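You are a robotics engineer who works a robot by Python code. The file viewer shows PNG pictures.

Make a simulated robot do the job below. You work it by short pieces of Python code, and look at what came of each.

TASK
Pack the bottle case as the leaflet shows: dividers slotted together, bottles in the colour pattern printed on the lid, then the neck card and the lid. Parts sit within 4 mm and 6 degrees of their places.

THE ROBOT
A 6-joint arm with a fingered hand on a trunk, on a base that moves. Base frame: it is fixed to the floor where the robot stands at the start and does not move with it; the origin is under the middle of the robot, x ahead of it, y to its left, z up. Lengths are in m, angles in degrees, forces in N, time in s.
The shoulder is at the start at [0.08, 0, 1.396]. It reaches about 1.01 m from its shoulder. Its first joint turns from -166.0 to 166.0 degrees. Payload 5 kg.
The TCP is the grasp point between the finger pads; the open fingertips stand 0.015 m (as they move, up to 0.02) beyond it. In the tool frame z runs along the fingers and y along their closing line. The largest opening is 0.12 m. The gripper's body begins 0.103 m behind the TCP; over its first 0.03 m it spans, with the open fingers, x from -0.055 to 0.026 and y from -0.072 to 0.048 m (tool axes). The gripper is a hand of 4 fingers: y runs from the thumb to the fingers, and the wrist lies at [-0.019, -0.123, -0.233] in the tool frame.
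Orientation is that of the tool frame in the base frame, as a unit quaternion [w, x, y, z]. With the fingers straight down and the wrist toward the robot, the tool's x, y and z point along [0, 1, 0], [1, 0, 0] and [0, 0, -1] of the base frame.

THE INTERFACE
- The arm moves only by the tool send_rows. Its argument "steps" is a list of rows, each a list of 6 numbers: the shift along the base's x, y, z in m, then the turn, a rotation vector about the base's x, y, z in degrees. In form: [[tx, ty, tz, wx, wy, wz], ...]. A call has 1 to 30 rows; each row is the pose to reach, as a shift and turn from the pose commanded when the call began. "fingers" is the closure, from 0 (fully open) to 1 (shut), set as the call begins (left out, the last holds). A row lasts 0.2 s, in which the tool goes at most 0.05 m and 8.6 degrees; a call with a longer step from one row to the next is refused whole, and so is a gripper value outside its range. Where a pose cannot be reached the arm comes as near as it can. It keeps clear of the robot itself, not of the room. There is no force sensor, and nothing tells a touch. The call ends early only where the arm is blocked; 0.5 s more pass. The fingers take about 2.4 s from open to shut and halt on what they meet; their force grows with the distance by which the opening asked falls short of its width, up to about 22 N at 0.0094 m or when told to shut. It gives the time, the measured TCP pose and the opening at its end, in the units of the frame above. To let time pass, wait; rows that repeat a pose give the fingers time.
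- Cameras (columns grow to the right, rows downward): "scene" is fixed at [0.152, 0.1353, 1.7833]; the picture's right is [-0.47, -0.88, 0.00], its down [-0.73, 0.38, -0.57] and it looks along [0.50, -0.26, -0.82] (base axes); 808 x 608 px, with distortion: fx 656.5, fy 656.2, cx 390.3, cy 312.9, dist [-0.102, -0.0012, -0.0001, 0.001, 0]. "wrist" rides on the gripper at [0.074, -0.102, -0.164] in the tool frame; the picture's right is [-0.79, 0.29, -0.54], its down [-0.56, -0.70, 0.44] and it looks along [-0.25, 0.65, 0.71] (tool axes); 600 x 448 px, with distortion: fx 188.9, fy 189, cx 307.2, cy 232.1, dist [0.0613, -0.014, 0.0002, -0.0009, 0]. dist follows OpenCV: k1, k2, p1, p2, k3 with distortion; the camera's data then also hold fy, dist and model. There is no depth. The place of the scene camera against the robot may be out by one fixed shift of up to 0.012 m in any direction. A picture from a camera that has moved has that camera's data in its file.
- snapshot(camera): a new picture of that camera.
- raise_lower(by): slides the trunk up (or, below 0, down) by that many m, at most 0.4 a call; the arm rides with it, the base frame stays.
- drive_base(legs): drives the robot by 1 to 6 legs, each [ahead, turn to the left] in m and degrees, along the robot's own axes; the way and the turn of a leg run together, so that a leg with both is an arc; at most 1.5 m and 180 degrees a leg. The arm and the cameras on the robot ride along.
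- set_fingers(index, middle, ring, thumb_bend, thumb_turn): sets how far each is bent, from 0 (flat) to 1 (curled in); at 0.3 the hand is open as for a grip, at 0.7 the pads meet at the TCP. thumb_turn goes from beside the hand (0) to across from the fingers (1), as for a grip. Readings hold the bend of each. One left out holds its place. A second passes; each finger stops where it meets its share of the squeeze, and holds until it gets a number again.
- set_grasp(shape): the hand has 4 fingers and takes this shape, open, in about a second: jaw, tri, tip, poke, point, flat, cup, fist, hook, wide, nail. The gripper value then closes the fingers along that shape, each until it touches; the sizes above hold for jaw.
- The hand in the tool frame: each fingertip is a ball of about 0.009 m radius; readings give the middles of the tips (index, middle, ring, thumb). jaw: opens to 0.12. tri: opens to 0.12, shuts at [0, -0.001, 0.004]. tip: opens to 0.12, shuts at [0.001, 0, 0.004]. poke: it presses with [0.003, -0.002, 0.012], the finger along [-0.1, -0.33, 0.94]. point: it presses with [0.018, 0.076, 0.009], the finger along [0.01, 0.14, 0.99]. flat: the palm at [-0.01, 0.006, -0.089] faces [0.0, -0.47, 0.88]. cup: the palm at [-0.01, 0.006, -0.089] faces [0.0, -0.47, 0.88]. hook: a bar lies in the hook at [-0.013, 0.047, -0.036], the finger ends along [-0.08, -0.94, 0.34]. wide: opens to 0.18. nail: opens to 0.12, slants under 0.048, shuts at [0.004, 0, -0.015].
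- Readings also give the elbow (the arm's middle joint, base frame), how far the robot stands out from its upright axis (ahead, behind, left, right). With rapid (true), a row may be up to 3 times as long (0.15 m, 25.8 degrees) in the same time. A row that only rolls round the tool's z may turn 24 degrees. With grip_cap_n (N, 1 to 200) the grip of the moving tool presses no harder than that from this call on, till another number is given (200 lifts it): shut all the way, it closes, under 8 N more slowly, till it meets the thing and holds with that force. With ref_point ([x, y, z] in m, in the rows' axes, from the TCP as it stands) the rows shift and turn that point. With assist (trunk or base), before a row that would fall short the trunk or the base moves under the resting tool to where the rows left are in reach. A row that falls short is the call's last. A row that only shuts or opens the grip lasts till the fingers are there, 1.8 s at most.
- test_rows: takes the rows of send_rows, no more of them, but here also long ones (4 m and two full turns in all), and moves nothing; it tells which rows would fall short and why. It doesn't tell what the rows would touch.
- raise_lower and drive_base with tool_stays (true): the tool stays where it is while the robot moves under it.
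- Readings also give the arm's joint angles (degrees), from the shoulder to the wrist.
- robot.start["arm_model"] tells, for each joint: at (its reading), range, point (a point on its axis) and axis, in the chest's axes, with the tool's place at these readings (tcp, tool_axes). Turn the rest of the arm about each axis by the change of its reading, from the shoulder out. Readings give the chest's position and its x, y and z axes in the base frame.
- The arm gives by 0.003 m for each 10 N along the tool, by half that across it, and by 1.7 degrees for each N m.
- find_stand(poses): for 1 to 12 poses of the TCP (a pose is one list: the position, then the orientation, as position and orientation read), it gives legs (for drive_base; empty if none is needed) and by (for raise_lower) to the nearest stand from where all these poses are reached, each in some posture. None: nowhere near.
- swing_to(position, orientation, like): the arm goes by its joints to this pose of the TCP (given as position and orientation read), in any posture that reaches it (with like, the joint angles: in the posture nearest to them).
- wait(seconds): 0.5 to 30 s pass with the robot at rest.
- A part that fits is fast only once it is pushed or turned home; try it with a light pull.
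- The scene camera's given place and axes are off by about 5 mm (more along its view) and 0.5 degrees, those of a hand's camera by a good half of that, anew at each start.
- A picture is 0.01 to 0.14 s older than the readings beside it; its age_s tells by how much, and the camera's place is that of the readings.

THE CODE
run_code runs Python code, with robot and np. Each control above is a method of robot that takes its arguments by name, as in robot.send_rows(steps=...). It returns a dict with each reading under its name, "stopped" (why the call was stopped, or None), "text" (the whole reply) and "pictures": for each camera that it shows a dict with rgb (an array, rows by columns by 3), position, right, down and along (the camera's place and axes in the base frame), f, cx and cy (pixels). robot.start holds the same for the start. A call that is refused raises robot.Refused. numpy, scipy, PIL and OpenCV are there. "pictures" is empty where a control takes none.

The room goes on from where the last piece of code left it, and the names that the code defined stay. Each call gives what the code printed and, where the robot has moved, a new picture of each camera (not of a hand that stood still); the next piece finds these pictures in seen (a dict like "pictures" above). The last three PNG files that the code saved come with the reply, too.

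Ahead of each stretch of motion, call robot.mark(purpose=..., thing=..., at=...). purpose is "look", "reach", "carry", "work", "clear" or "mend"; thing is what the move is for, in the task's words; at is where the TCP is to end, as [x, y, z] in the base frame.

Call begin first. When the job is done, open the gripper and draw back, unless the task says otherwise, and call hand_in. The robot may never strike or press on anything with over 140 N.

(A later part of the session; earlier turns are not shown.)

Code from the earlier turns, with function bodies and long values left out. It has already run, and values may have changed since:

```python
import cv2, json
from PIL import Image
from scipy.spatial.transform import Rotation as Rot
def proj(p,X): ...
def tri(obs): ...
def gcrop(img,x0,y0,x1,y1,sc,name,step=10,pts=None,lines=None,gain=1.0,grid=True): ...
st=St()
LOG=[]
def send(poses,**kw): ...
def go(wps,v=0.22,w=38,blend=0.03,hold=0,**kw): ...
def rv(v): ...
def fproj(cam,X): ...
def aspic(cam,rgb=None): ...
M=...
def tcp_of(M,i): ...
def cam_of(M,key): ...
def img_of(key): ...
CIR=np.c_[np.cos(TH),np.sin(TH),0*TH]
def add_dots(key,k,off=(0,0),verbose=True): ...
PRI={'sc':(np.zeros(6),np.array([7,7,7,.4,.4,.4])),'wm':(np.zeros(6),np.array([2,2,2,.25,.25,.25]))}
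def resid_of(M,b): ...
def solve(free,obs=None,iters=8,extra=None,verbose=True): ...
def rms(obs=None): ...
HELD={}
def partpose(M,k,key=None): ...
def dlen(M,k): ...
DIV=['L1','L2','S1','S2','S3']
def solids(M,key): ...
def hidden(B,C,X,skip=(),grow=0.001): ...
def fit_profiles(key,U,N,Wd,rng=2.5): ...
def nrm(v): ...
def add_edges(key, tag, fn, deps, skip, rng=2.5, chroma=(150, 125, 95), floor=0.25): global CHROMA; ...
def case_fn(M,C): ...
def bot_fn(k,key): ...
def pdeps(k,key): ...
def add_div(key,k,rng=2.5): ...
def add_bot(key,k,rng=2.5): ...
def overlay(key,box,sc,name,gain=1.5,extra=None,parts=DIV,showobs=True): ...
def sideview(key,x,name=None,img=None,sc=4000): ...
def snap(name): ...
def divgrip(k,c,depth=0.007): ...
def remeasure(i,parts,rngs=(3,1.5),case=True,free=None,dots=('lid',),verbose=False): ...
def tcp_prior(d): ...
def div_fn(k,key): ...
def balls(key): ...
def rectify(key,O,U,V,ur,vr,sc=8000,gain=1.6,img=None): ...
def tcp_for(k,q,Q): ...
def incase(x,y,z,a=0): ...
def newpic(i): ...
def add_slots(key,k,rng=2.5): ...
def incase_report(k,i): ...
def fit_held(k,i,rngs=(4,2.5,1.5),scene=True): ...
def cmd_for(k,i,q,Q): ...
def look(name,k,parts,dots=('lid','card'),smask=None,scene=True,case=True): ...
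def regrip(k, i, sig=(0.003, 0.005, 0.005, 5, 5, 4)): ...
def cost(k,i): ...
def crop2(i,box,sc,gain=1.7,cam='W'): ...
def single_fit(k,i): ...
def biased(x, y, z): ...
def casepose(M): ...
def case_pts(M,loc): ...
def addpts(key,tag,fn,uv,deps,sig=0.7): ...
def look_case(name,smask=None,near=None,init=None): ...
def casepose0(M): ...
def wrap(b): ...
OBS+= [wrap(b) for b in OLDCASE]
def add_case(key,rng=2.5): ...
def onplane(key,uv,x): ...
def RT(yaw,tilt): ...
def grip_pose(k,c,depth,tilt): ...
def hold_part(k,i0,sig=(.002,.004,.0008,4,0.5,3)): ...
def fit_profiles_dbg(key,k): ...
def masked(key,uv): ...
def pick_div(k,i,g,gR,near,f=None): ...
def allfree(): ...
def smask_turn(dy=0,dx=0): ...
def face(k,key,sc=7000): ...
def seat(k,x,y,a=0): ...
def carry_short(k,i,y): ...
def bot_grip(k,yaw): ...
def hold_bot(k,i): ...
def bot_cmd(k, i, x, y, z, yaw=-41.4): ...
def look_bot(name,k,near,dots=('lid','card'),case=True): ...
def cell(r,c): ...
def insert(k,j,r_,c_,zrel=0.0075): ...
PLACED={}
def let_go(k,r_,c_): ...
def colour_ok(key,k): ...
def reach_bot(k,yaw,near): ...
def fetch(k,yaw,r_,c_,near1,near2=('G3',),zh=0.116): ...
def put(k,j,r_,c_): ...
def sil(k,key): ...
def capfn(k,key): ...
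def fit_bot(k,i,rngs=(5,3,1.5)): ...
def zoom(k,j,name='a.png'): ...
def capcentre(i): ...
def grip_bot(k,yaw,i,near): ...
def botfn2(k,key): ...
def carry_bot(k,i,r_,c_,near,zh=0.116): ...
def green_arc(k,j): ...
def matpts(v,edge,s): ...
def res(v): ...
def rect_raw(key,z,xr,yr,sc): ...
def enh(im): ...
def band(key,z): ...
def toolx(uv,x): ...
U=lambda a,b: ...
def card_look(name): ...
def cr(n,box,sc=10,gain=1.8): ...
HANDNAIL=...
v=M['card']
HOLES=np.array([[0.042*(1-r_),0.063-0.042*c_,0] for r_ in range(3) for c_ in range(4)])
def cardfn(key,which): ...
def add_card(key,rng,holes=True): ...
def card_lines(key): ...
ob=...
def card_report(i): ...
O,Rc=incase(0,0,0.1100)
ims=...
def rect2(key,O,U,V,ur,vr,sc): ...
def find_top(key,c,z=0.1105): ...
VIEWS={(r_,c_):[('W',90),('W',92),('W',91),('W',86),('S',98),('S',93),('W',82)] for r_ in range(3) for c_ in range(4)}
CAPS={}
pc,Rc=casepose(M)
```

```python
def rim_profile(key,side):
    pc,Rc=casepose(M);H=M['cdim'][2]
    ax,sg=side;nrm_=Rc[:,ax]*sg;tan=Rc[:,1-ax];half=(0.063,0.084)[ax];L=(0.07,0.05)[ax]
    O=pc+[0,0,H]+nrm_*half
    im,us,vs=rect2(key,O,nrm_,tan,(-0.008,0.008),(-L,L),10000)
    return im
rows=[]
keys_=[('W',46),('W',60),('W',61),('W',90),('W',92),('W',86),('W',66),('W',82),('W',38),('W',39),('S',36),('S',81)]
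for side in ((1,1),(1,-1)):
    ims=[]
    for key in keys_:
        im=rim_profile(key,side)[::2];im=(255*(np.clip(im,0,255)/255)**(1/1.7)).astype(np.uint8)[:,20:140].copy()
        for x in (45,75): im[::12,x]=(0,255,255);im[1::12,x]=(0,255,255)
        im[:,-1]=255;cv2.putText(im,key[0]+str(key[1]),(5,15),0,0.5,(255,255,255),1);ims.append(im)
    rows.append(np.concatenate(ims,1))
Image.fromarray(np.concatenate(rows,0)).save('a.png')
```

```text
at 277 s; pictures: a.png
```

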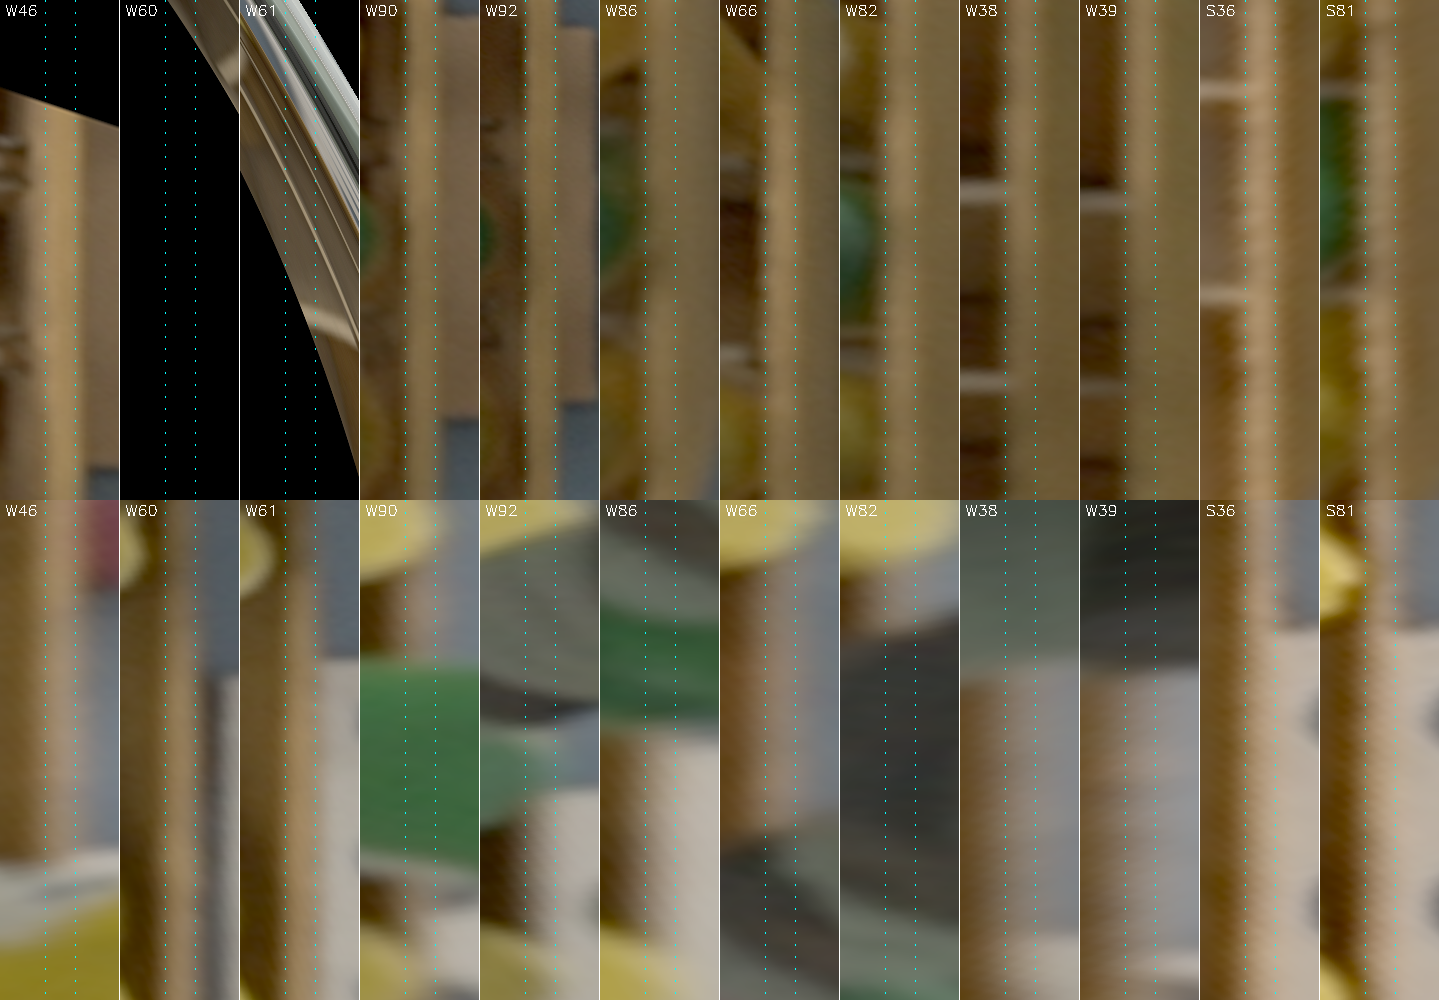

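```python
def cardpose(x,y,z,rx=3.0,ry=0.0):
    q,Q=incase(x,y,z);return q,Q@rv([rx,ry,0])
tp,tR=tcp_for('CD',*cardpose(0.0,-0.0006,0.126));print(tp)
a=st.p.copy()
r=go([(np.r_[a[:2],0.905],st.R,0.12),(np.r_[tp[:2],0.907],tR,0.14),(tp,tR,0.04)],blend=0.022)
print(r['fingertips'])
j=snap('cardover');newpic(j)
Image.fromarray(cr(j,(170,170,370,420),5,1.6)).save('a.png')
gcrop(LOG[j]['S']['rgb'],305,285,465,445,6,'b.png',gain=1.4)
```

```text
[ 0.6436 -0.1023  0.8918]
t 280.4 stop None pos [ 0.6424 -0.1012  0.8917] err mm [-1.2  1.1 -0.1] rot err [ 0.19  0.29 -0.18] open 0.009 chest [0.0831, -0.0014, 1.4456]
[[0.0049, 0.0128, -0.0142], [-0.0106, -0.0032, -0.0668], [-0.0329, -0.0058, -0.0761], [0.0034, -0.0168, -0.0161]]
snap 99 cardover open 0.009 tips [[0.0049, 0.0128, -0.0142], [-0.0106, -0.0032, -0.0668], [-0.0329, -0.0058, -0.0761], [0.0034, -0.0168, -0.0161]] old
at 280 s; pictures: scene, wrist, a.png, b.png
```

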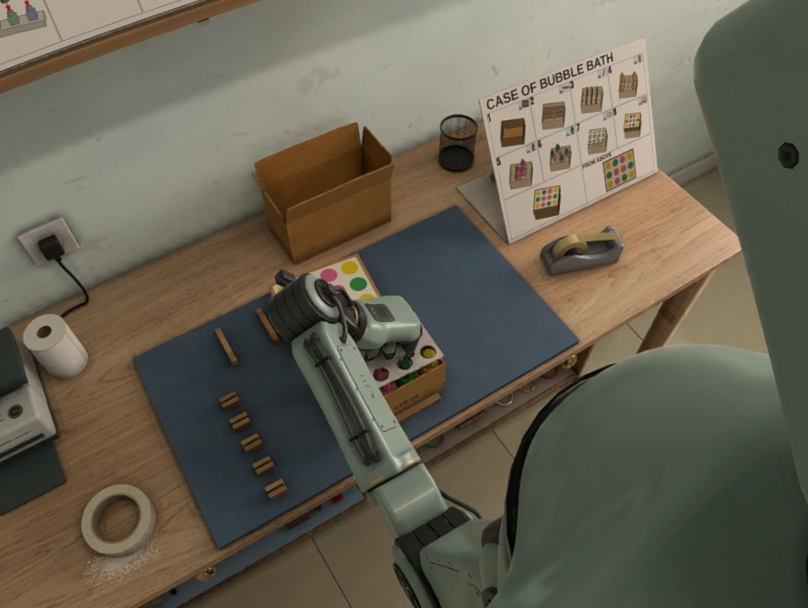

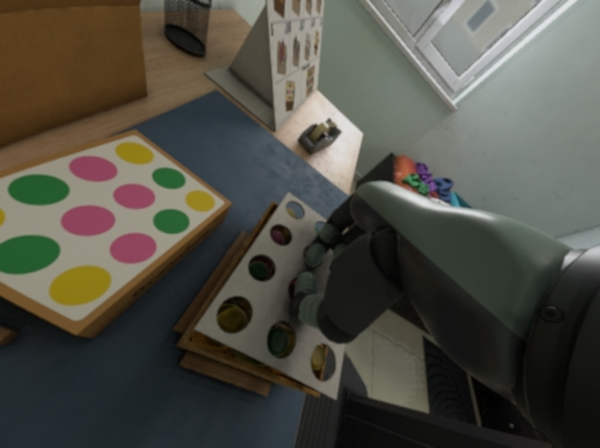

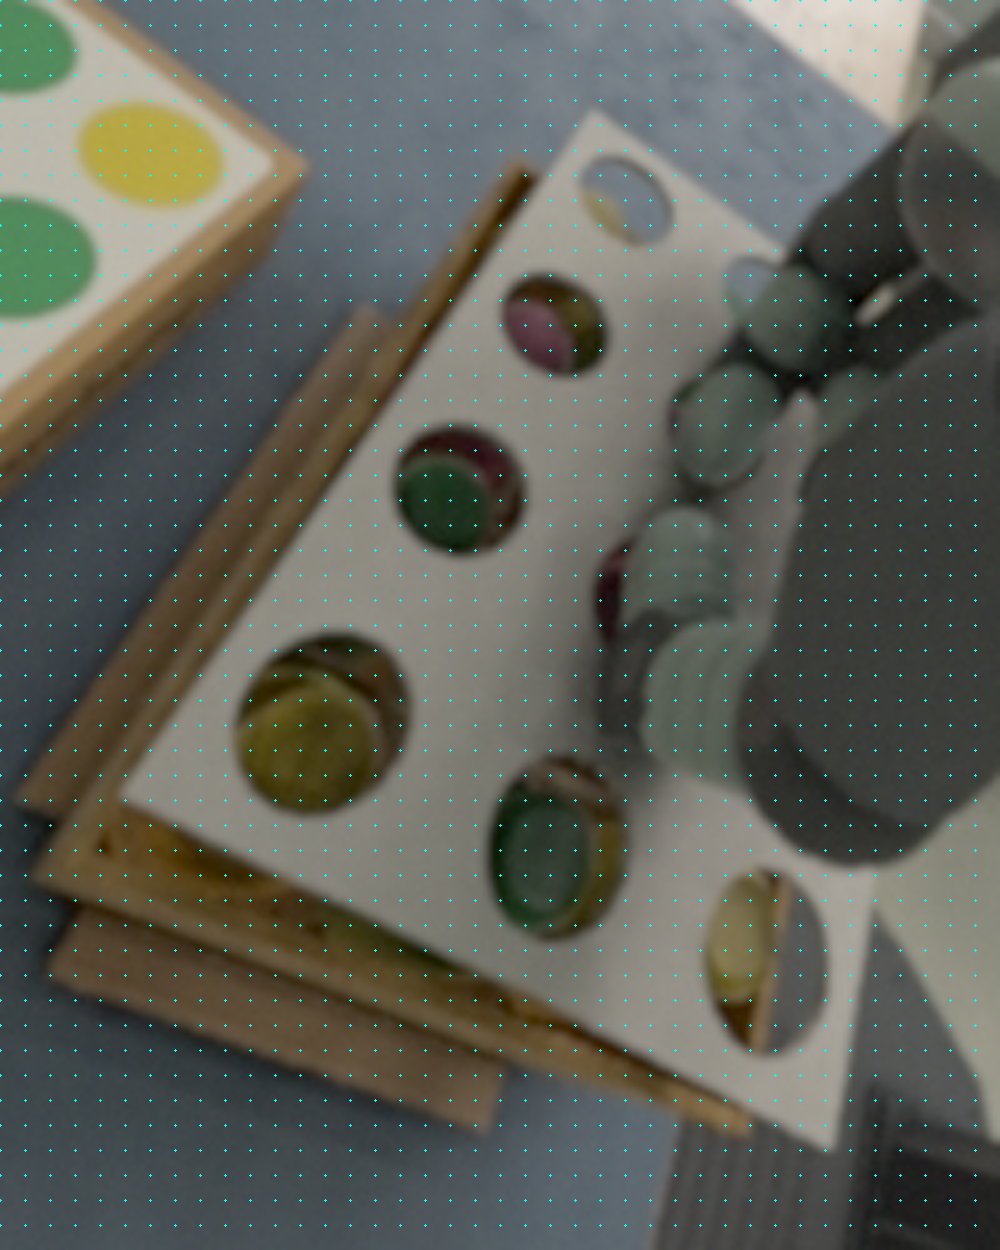

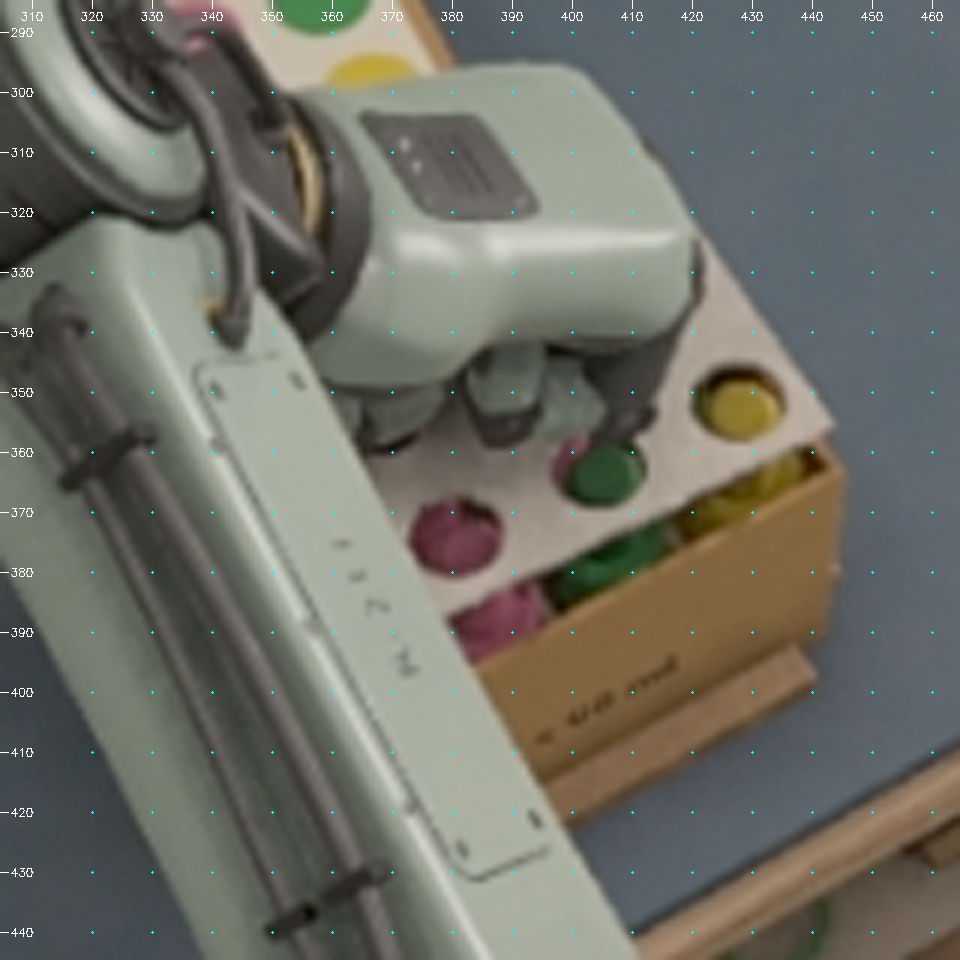

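```python
_solids=solids
def solids(M,key):
    B=_solids(M,key)
    if key[1]>=98:
        p,R=partpose(M,'CD',key);B.append(('CD',p-R[:,2]*0.0015,R,np.array([0.0606,0.0816,0.0015])))
    return B
def add_card(key,rng,holes=True):
    for w in ('out','holes')[:1+holes]: add_edges(key,'CD'+w,cardfn(key,w),pdeps('CD',key)+['cddim'],('case','CD')+tuple(PLACED)+tuple(DIV),rng,floor=0.3)
PRI['cddim']=(M['cddim'].copy(),np.array([.0001,.0001,.0002]))
SM99=[[(260,260),(345,290),(380,294),(402,294),(423,325),(422,337),(415,357),(398,357),(380,362),(370,362),(412,445),(300,445)]]
def cornerfn(key):
    def f(M):
        p,R=partpose(M,'CD',key);hl,hw,_=M['cddim'];return np.array([[hw,-hl,0],[hw,hl,0],[-hw,hl,0]])@R.T+p
    return f
def fit_card(j,corners=None,smask=None):
    LOG[j]['hand']=HANDNAIL;LOG[j]['Smask']=smask or SM99;key=('W',j)
    OBS[:]=[b for b in OBS if not b['tag'].startswith('CD')];PRI['hCD']=(M['hCD'].copy(),np.array([.002,.002,.001,4,4,5]))
    add_dots(key,'lid');solve([('t',j)],iters=3,verbose=False)
    if corners is not None:
        addpts(key,'CDc',cornerfn(key),corners,['hCD']);solve(['hCD'],iters=5,verbose=False);OBS[:]=[b for b in OBS if b['tag']!='CDc']
    for rng in (4,2.5,1.5):
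        add_card(key,rng)
        if rng<3: add_card(('S',j),rng);add_case(key,rng)
        solve(['hCD',('t',j)],iters=4,verbose=rng==1.5)
    rms([b for b in OBS if b['key'][1]==j])
    p,R=tcp_of(M,j);print('actual-cmd mm',((p-st.p)*1e3).round(1),np.degrees(Rot.from_matrix(R@st.R.T).as_rotvec()).round(2))
    card_report(j)
    overlay(('W',j),(170,170,370,420),5,'a.png',parts=[],extra=card_lines(('W',j)))
    overlay(('S',j),(360,315,460,415),9,'b.png',parts=[],extra=card_lines(('S',j)))
fit_card(j,[(170+596/5-.4,170+108/5-.4),(170+120/5-.4,170+797/5-.4),(170+833/5-.4,170+1152/5-.4)])
```

```text
('W', 99) lid [2, 3, 5, 6, 7, 8, 9, 10, 11] 1.09 [-0.1833  0.48  ]
hCD [ 0.0031 -0.0023 -0.0094 -1.005  -1.8993  1.1459] +- [0.0001 0.0001 0.0002 0.1791 0.2666 0.0722]
('t', 99) [-0.0055 -0.4738 -0.0552  0.0378 -0.1178  0.0108] +- [0.1037 0.1208 0.2599 0.0712 0.057  0.0269]
('W', 99) liddots 18 mean 0.00 rms 0.05
('W', 99) CDout 30 mean 0.01 rms 0.23
('W', 99) CDholes 72 mean 0.03 rms 0.26
('S', 99) CDout 13 mean 0.38 rms 0.42
('S', 99) CDholes 25 mean 0.18 rms 0.32
('W', 99) case 13 mean -0.40 rms 0.64
actual-cmd mm [-1.2  0.2 -1.3] [ 0.18  0.15 -0.21]
card top centre in case frame mm [ -1.1  -0.2 123.9] rot deg [ 0.37  1.37 -2.9 ]
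at 280 s; pictures: a.png, b.png
```

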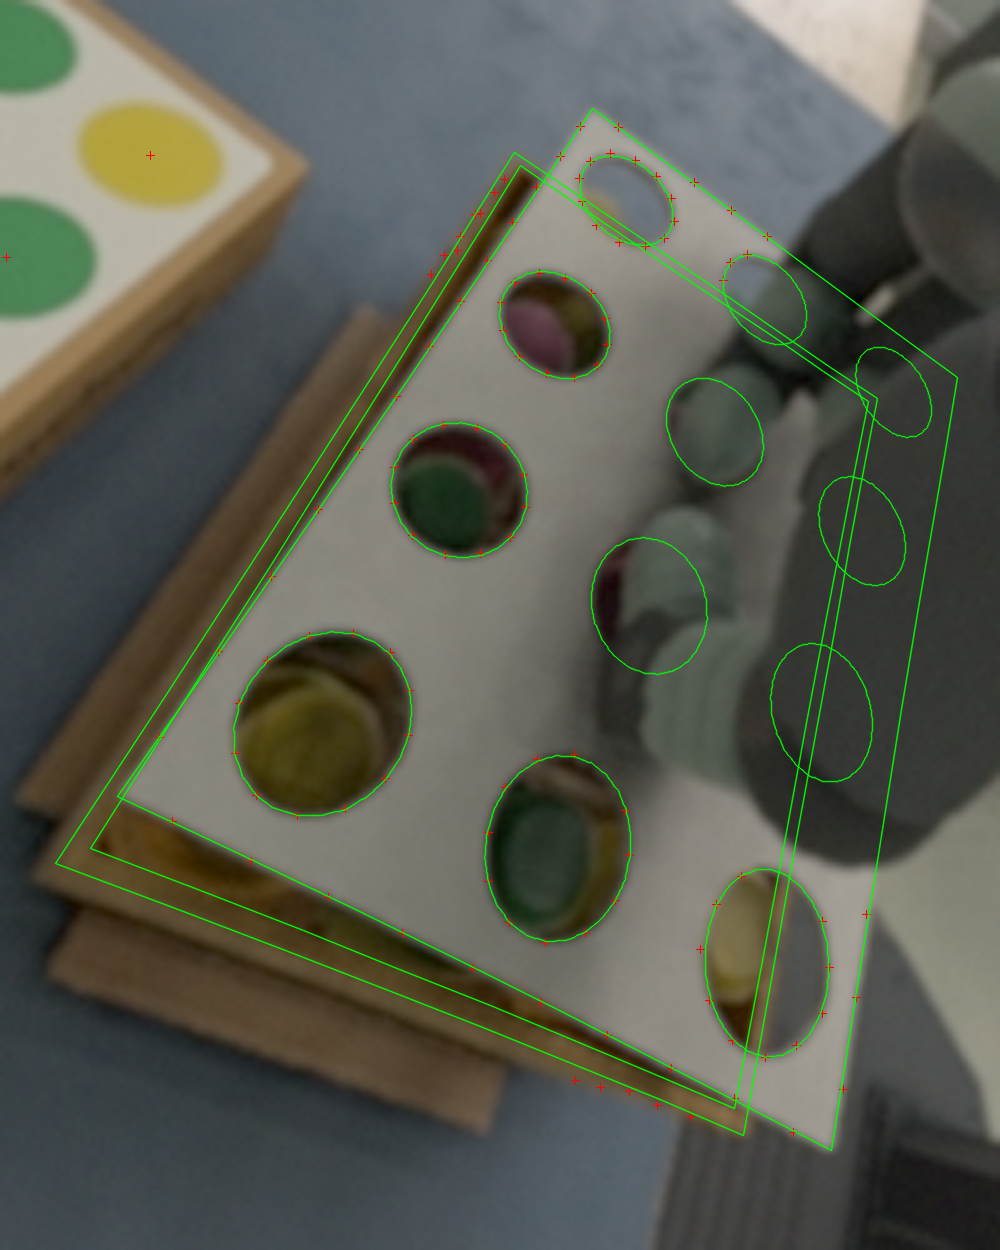

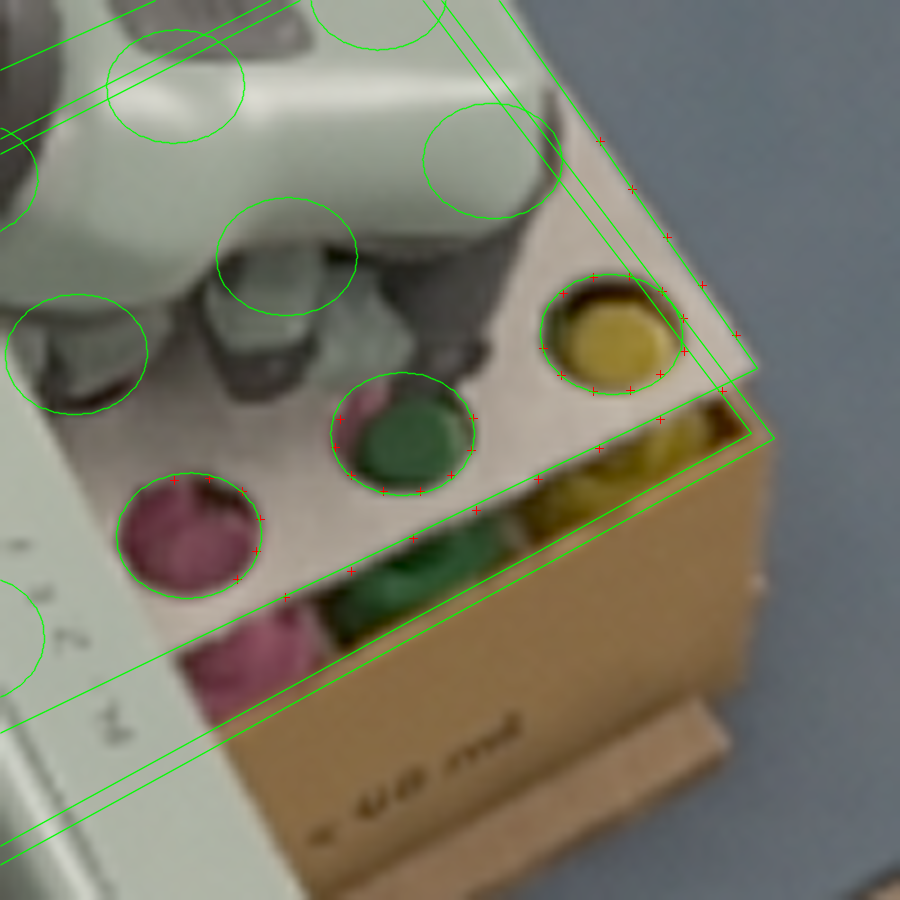

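```python
cp,cR=cmd_for('CD',j,*cardpose(0.0,-0.0006,0.1188,rx=1.2))
r=go([(cp,cR,0.02)],w=8,hold=1)
print(r['fingertips'])
j=snap('cardlow');newpic(j)
fit_card(j)
```

```text
t 285.2 stop None pos [ 0.646  -0.1027  0.8865] err mm [ 1.  -0.1 -0.1] rot err [ 0.07  0.14 -0.09] open 0.009 chest [0.0832, -0.0015, 1.4455]
[[0.0049, 0.0128, -0.0142], [-0.0106, -0.0032, -0.0668], [-0.0329, -0.0058, -0.0761], [0.0034, -0.0168, -0.0161]]
snap 100 cardlow open 0.009 tips [[0.0049, 0.0128, -0.0142], [-0.0106, -0.0032, -0.0668], [-0.0329, -0.0058, -0.0761], [0.0034, -0.0168, -0.0161]] old
('W', 100) lid [1, 2, 3, 5, 6, 7, 8, 9, 10, 11] 1.08 [0.0468 0.0731]
hCD [ 0.0031 -0.0023 -0.0093 -1.1424 -2.3063  1.2569] +- [0.0001 0.0001 0.0002 0.1829 0.2667 0.0724]
('t', 100) [-0.3758  0.1481  0.4232  0.0589 -0.0839 -0.0032] +- [0.0959 0.1084 0.2499 0.0661 0.0546 0.0239]
('W', 100) liddots 20 mean 0.01 rms 0.07
('W', 100) CDout 29 mean -0.01 rms 0.22
('W', 100) CDholes 72 mean 0.01 rms 0.28
('S', 100) CDout 13 mean 0.08 rms 0.24
('S', 100) CDholes 25 mean 0.22 rms 0.25
('W', 100) case 13 mean -0.04 rms 0.39
actual-cmd mm [-0.5 -0.9 -0.2] [ 0.13 -0.06 -0.11]
card top centre in case frame mm [  0.6  -1.7 120. ] rot deg [ 1.    0.19 -0.01]
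at 285 s; pictures: scene, wrist, a.png, b.png
```

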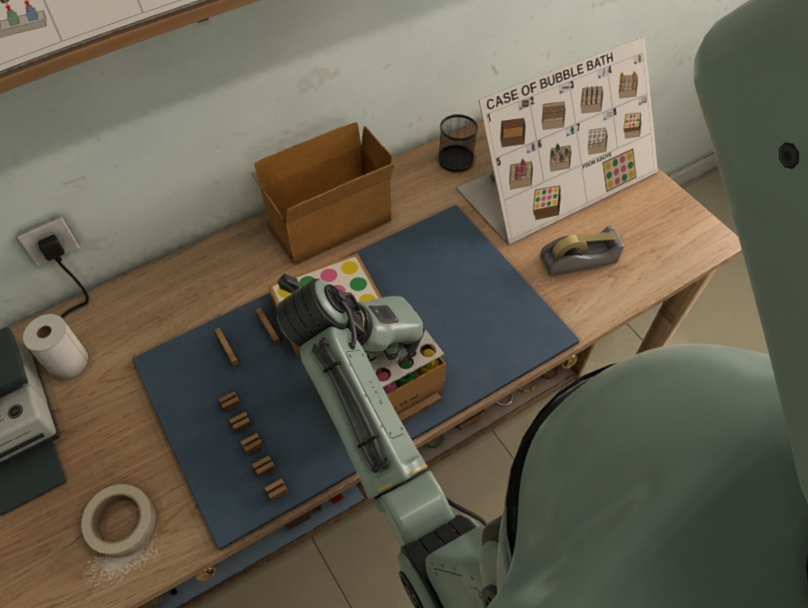

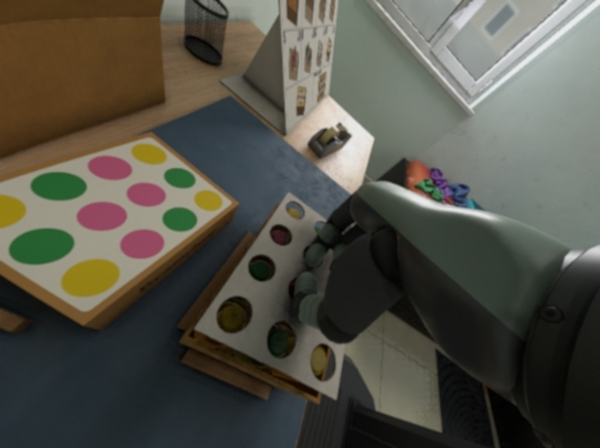

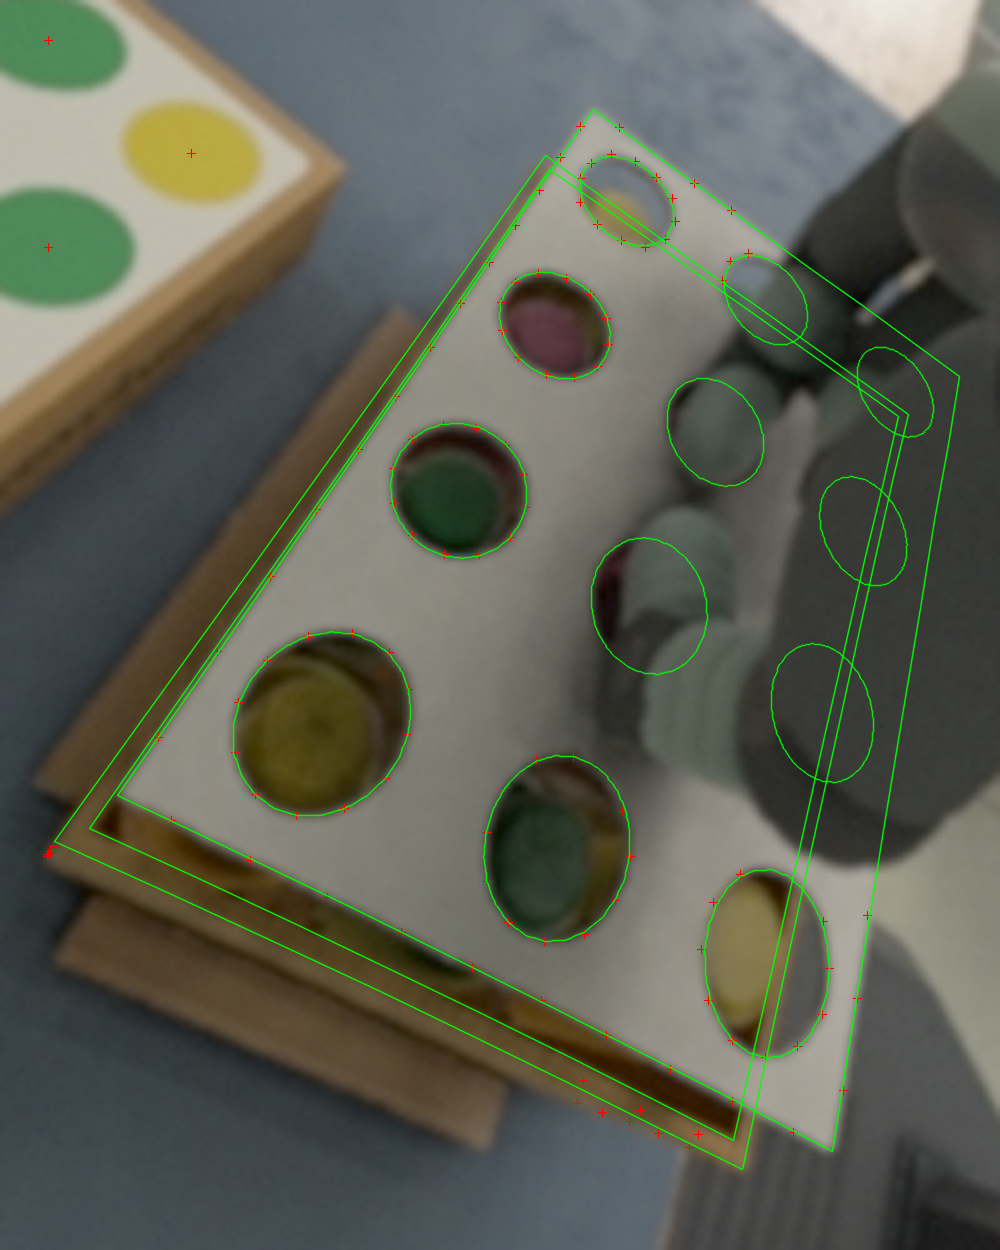

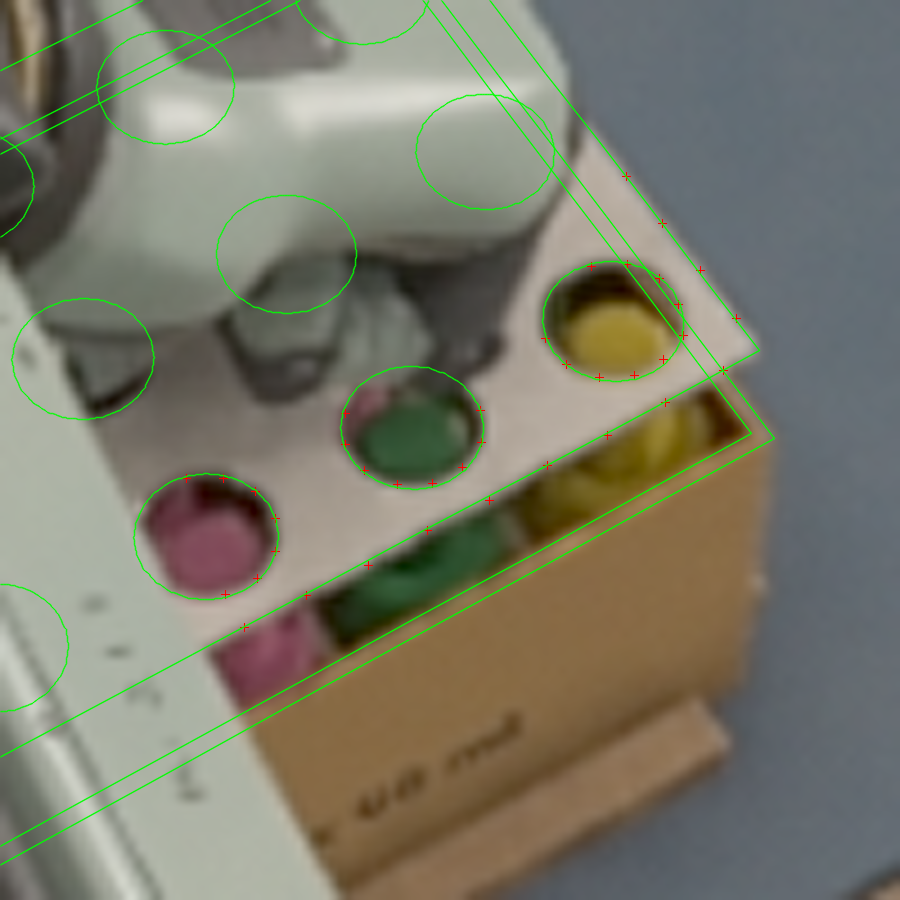

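```python
pc,Rc=casepose(M)
PW=aspic(cam_of(M,('W',j)));P92=aspic(cam_of(M,('W',92)));PS=aspic(cam_of(M,('S',j)));P90=aspic(cam_of(M,('W',90)))
def fromrect(P,u,v,u0):  # pixel of the earlier rectified panels -> image pixel
    return proj(P,incase(0.07-v/4400,0.09-(u-u0)/4400,0.110)[0])[0]
for nm,a_,b_,c_ in (((0,0),(313,738),(915,125),(122,125)),((0,1),(452,502),(1110,122),(317,122)),((0,2),(548,335),(1297,122),(503,122)),((1,0),(543,860),(912,310),(124,310))):
    X,e=tri([(PW,(170+a_[0]/5-.4,170+a_[1]/5-.4)),(P92,fromrect(P92,*b_,792)),(P90,fromrect(P90,*c_,0))]);print(nm,(((X-pc)@Rc-HOLES[nm[0]*4+nm[1]])*1e3).round(1),e)
cp,cR=cmd_for('CD',j,*cardpose(-0.0002,-0.0005,0.1182,rx=1.2))
r=go([(cp,cR,0.01)],hold=2)
j=snap('cardlow2');newpic(j)
fit_card(j)
```

```text
(0, 0) [ -0.5  -0.8 110.3] [array([ 0. , -0.1]), array([-0.3,  0.1]), array([0.1, 0. ])]
(0, 1) [ -0.3  -2.7 111.6] [array([ 0.1, -0.4]), array([-0.3,  0.1]), array([-0.1,  0.1])]
(0, 2) [ -0.2  -2.8 112.1] [array([-0. ,  0.4]), array([ 0. , -0.2]), array([ 0.2, -0.1])]
(1, 0) [ -0.8  -0.5 113. ] [array([ 0.1, -0.5]), array([ 0.5, -0.1]), array([-0.9,  0.4])]
t 286.1 stop None pos [ 0.6424 -0.1026  0.8842] err mm [-1.8 -1.2 -0.6] rot err [-0.13  0.32 -0.21] open 0.009 chest [0.0832, -0.0015, 1.4455]
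snap 101 cardlow2 open 0.009 tips [[0.0049, 0.0128, -0.0142], [-0.0106, -0.0032, -0.0668], [-0.0329, -0.0058, -0.0761], [0.0034, -0.0168, -0.0161]] old
('W', 101) lid [1, 2, 3, 5, 6, 7, 8, 9, 10, 11] 1.07 [1.1196 0.4166]
hCD [ 0.0031 -0.0023 -0.0093 -1.0713 -2.1618  1.2387] +- [0.0001 0.0001 0.0002 0.1849 0.2689 0.0729]
('t', 101) [ 0.4292  0.209   0.3236  0.0436 -0.1127  0.0798] +- [0.0971 0.1112 0.2539 0.0667 0.0548 0.0244]
('W', 101) liddots 20 mean 0.01 rms 0.06
('W', 101) CDout 29 mean 0.02 rms 0.20
('W', 101) CDholes 70 mean -0.02 rms 0.28
('S', 101) CDout 13 mean 0.18 rms 0.31
('S', 101) CDholes 26 mean 0.07 rms 0.19
('W', 101) case 12 mean -0.24 rms 0.40
actual-cmd mm [-1.2 -1.4 -0.6] [-0.08  0.12 -0.1 ]
card top centre in case frame mm [ -0.9  -0.9 117.7] rot deg [1.07 0.04 0.03]
at 286 s; pictures: scene, wrist, a.png, b.png
```

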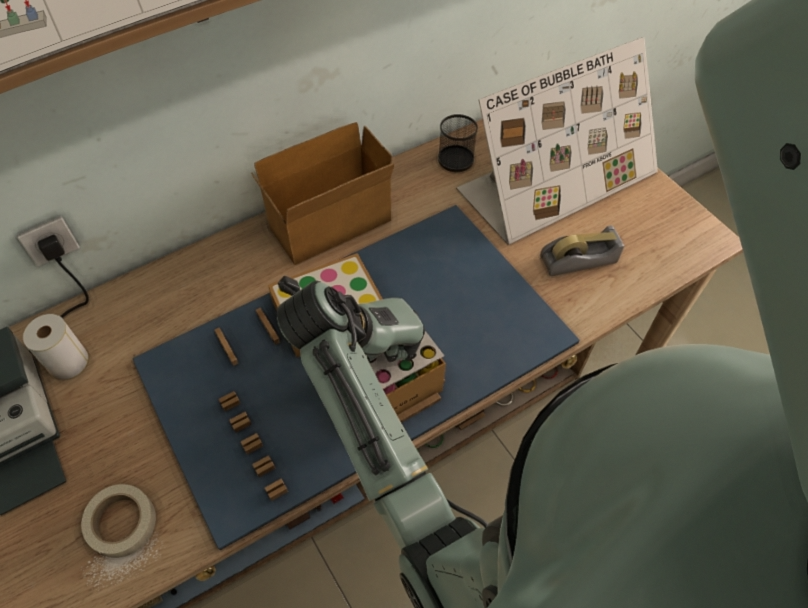

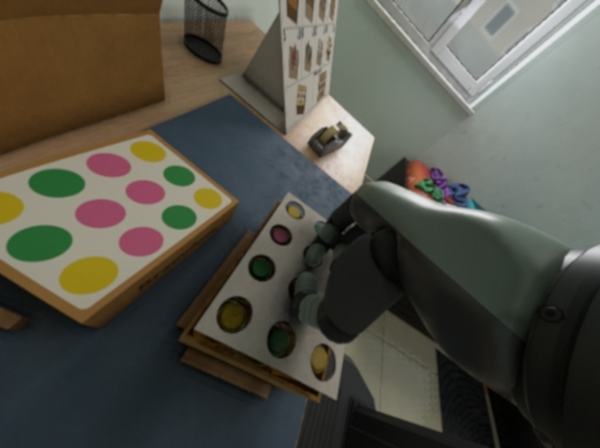

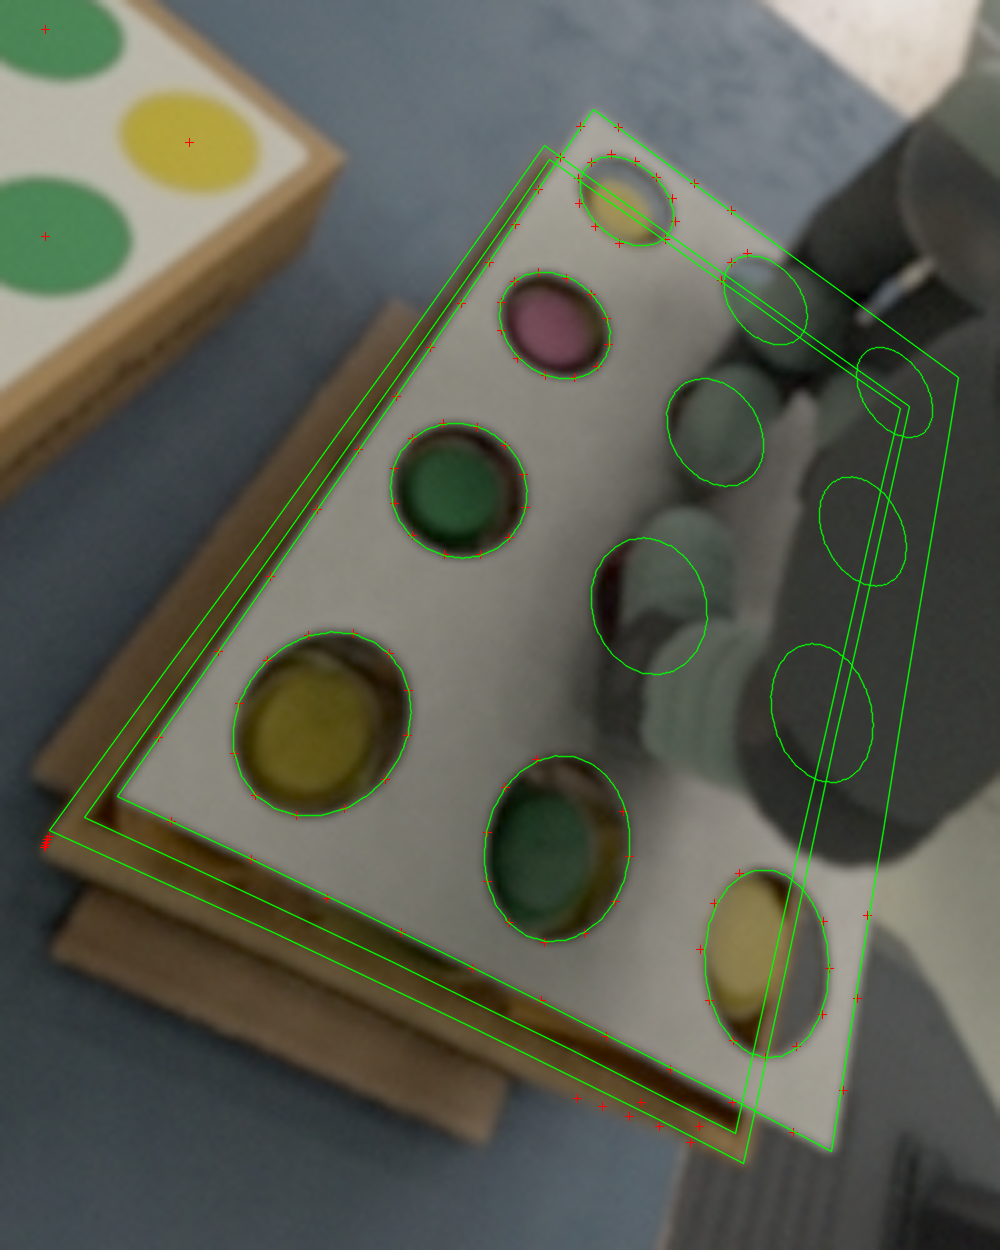

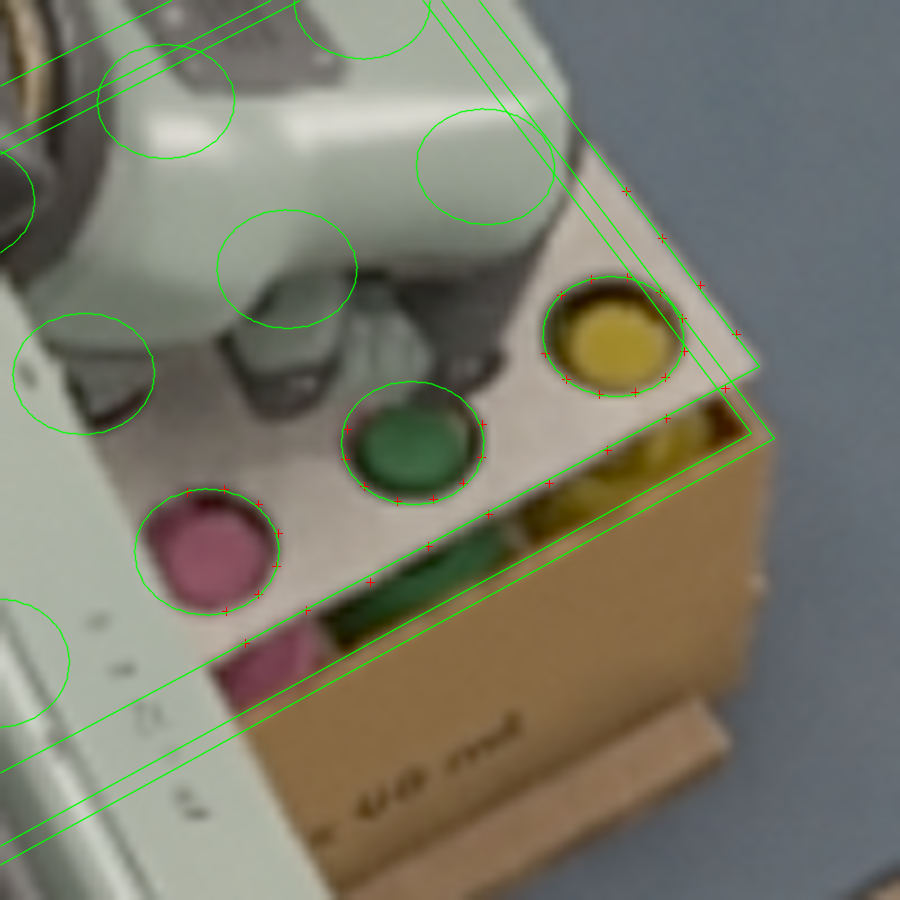

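```python
Rc=casepose(M)[1]
r=send([(st.p+Rc@[0.0006,0.0004,0.0002],st.R)]*3)
j=snap('cardlow3');newpic(j)
fit_card(j)
q,Q=partpose(M,'CD',('W',j));c=(q-casepose(M)[0])@Rc*1e3
if abs(c[0]+0.1)<0.7 and -1.0<c[1]<0.4:
    robot.mark(purpose="clear",thing="neck card",at=list(st.p+[0,0,0.03]))
    r=send([(st.p,st.R)],fingers=0.78)
    print(r['fingertips'])
    HELD['CD'][1]=len(LOG)-1
    i=snap('cardreleased');newpic(i)
    Image.fromarray(cr(i,(170,170,370,420),5,1.7)).save('a.png')
    gcrop(LOG[i]['S']['rgb'],360,315,460,415,9,'b.png',gain=1.5,grid=False)
```

```text
t 286.8 stop None pos [ 0.6441 -0.102   0.8846] err mm [-0.6 -1.  -0.4] rot err [-0.13  0.32 -0.21] open 0.0092 chest [0.0831, -0.0015, 1.4455]
snap 102 cardlow3 open 0.0092 tips [[0.005, 0.0123, -0.0151], [-0.0106, -0.0032, -0.0668], [-0.0329, -0.0058, -0.0761], [0.0034, -0.0168, -0.0161]] old
('W', 102) lid [1, 2, 3, 5, 6, 7, 8, 9, 10, 11] 1.08 [0.2358 1.1477]
hCD [ 0.0031 -0.0026 -0.0093 -1.4271 -3.409   0.9602] +- [0.0001 0.0001 0.0002 0.185  0.2727 0.0736]
('t', 102) [ 0.6685 -0.9432  0.1884  0.0057 -0.1281  0.0928] +- [0.097  0.1171 0.2543 0.0681 0.0559 0.026 ]
('W', 102) liddots 20 mean 0.00 rms 0.07
('W', 102) CDout 30 mean 0.01 rms 0.22
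('W', 102) CDholes 68 mean -0.00 rms 0.28
('S', 102) CDout 13 mean 0.18 rms 0.36
('S', 102) CDholes 24 mean 0.17 rms 0.27
('W', 102) case 10 mean -0.27 rms 0.40
actual-cmd mm [-0.4 -1.3 -1. ] [-0.09  0.11 -0.12]
card top centre in case frame mm [  0.5  -0.2 117.5] rot deg [0.68 1.27 0.29]
t 288.3 stop None pos [ 0.6441 -0.102   0.8846] err mm [-0.6 -1.  -0.4] rot err [-0.13  0.32 -0.21] open 0.0266 chest [0.0831, -0.0015, 1.4455]
[[0.0038, 0.0218, -0.015], [-0.0121, -0.0051, -0.0561], [-0.0333, -0.0079, -0.0658], [0.0038, -0.0226, -0.0169]]
snap 103 cardreleased open 0.0266 tips [[0.0038, 0.0218, -0.015], [-0.0121, -0.0051, -0.0561], [-0.0333, -0.0079, -0.0658], [0.0038, -0.0226, -0.0169]] old
at 288 s; pictures: scene, wrist, a.png, b.png
```

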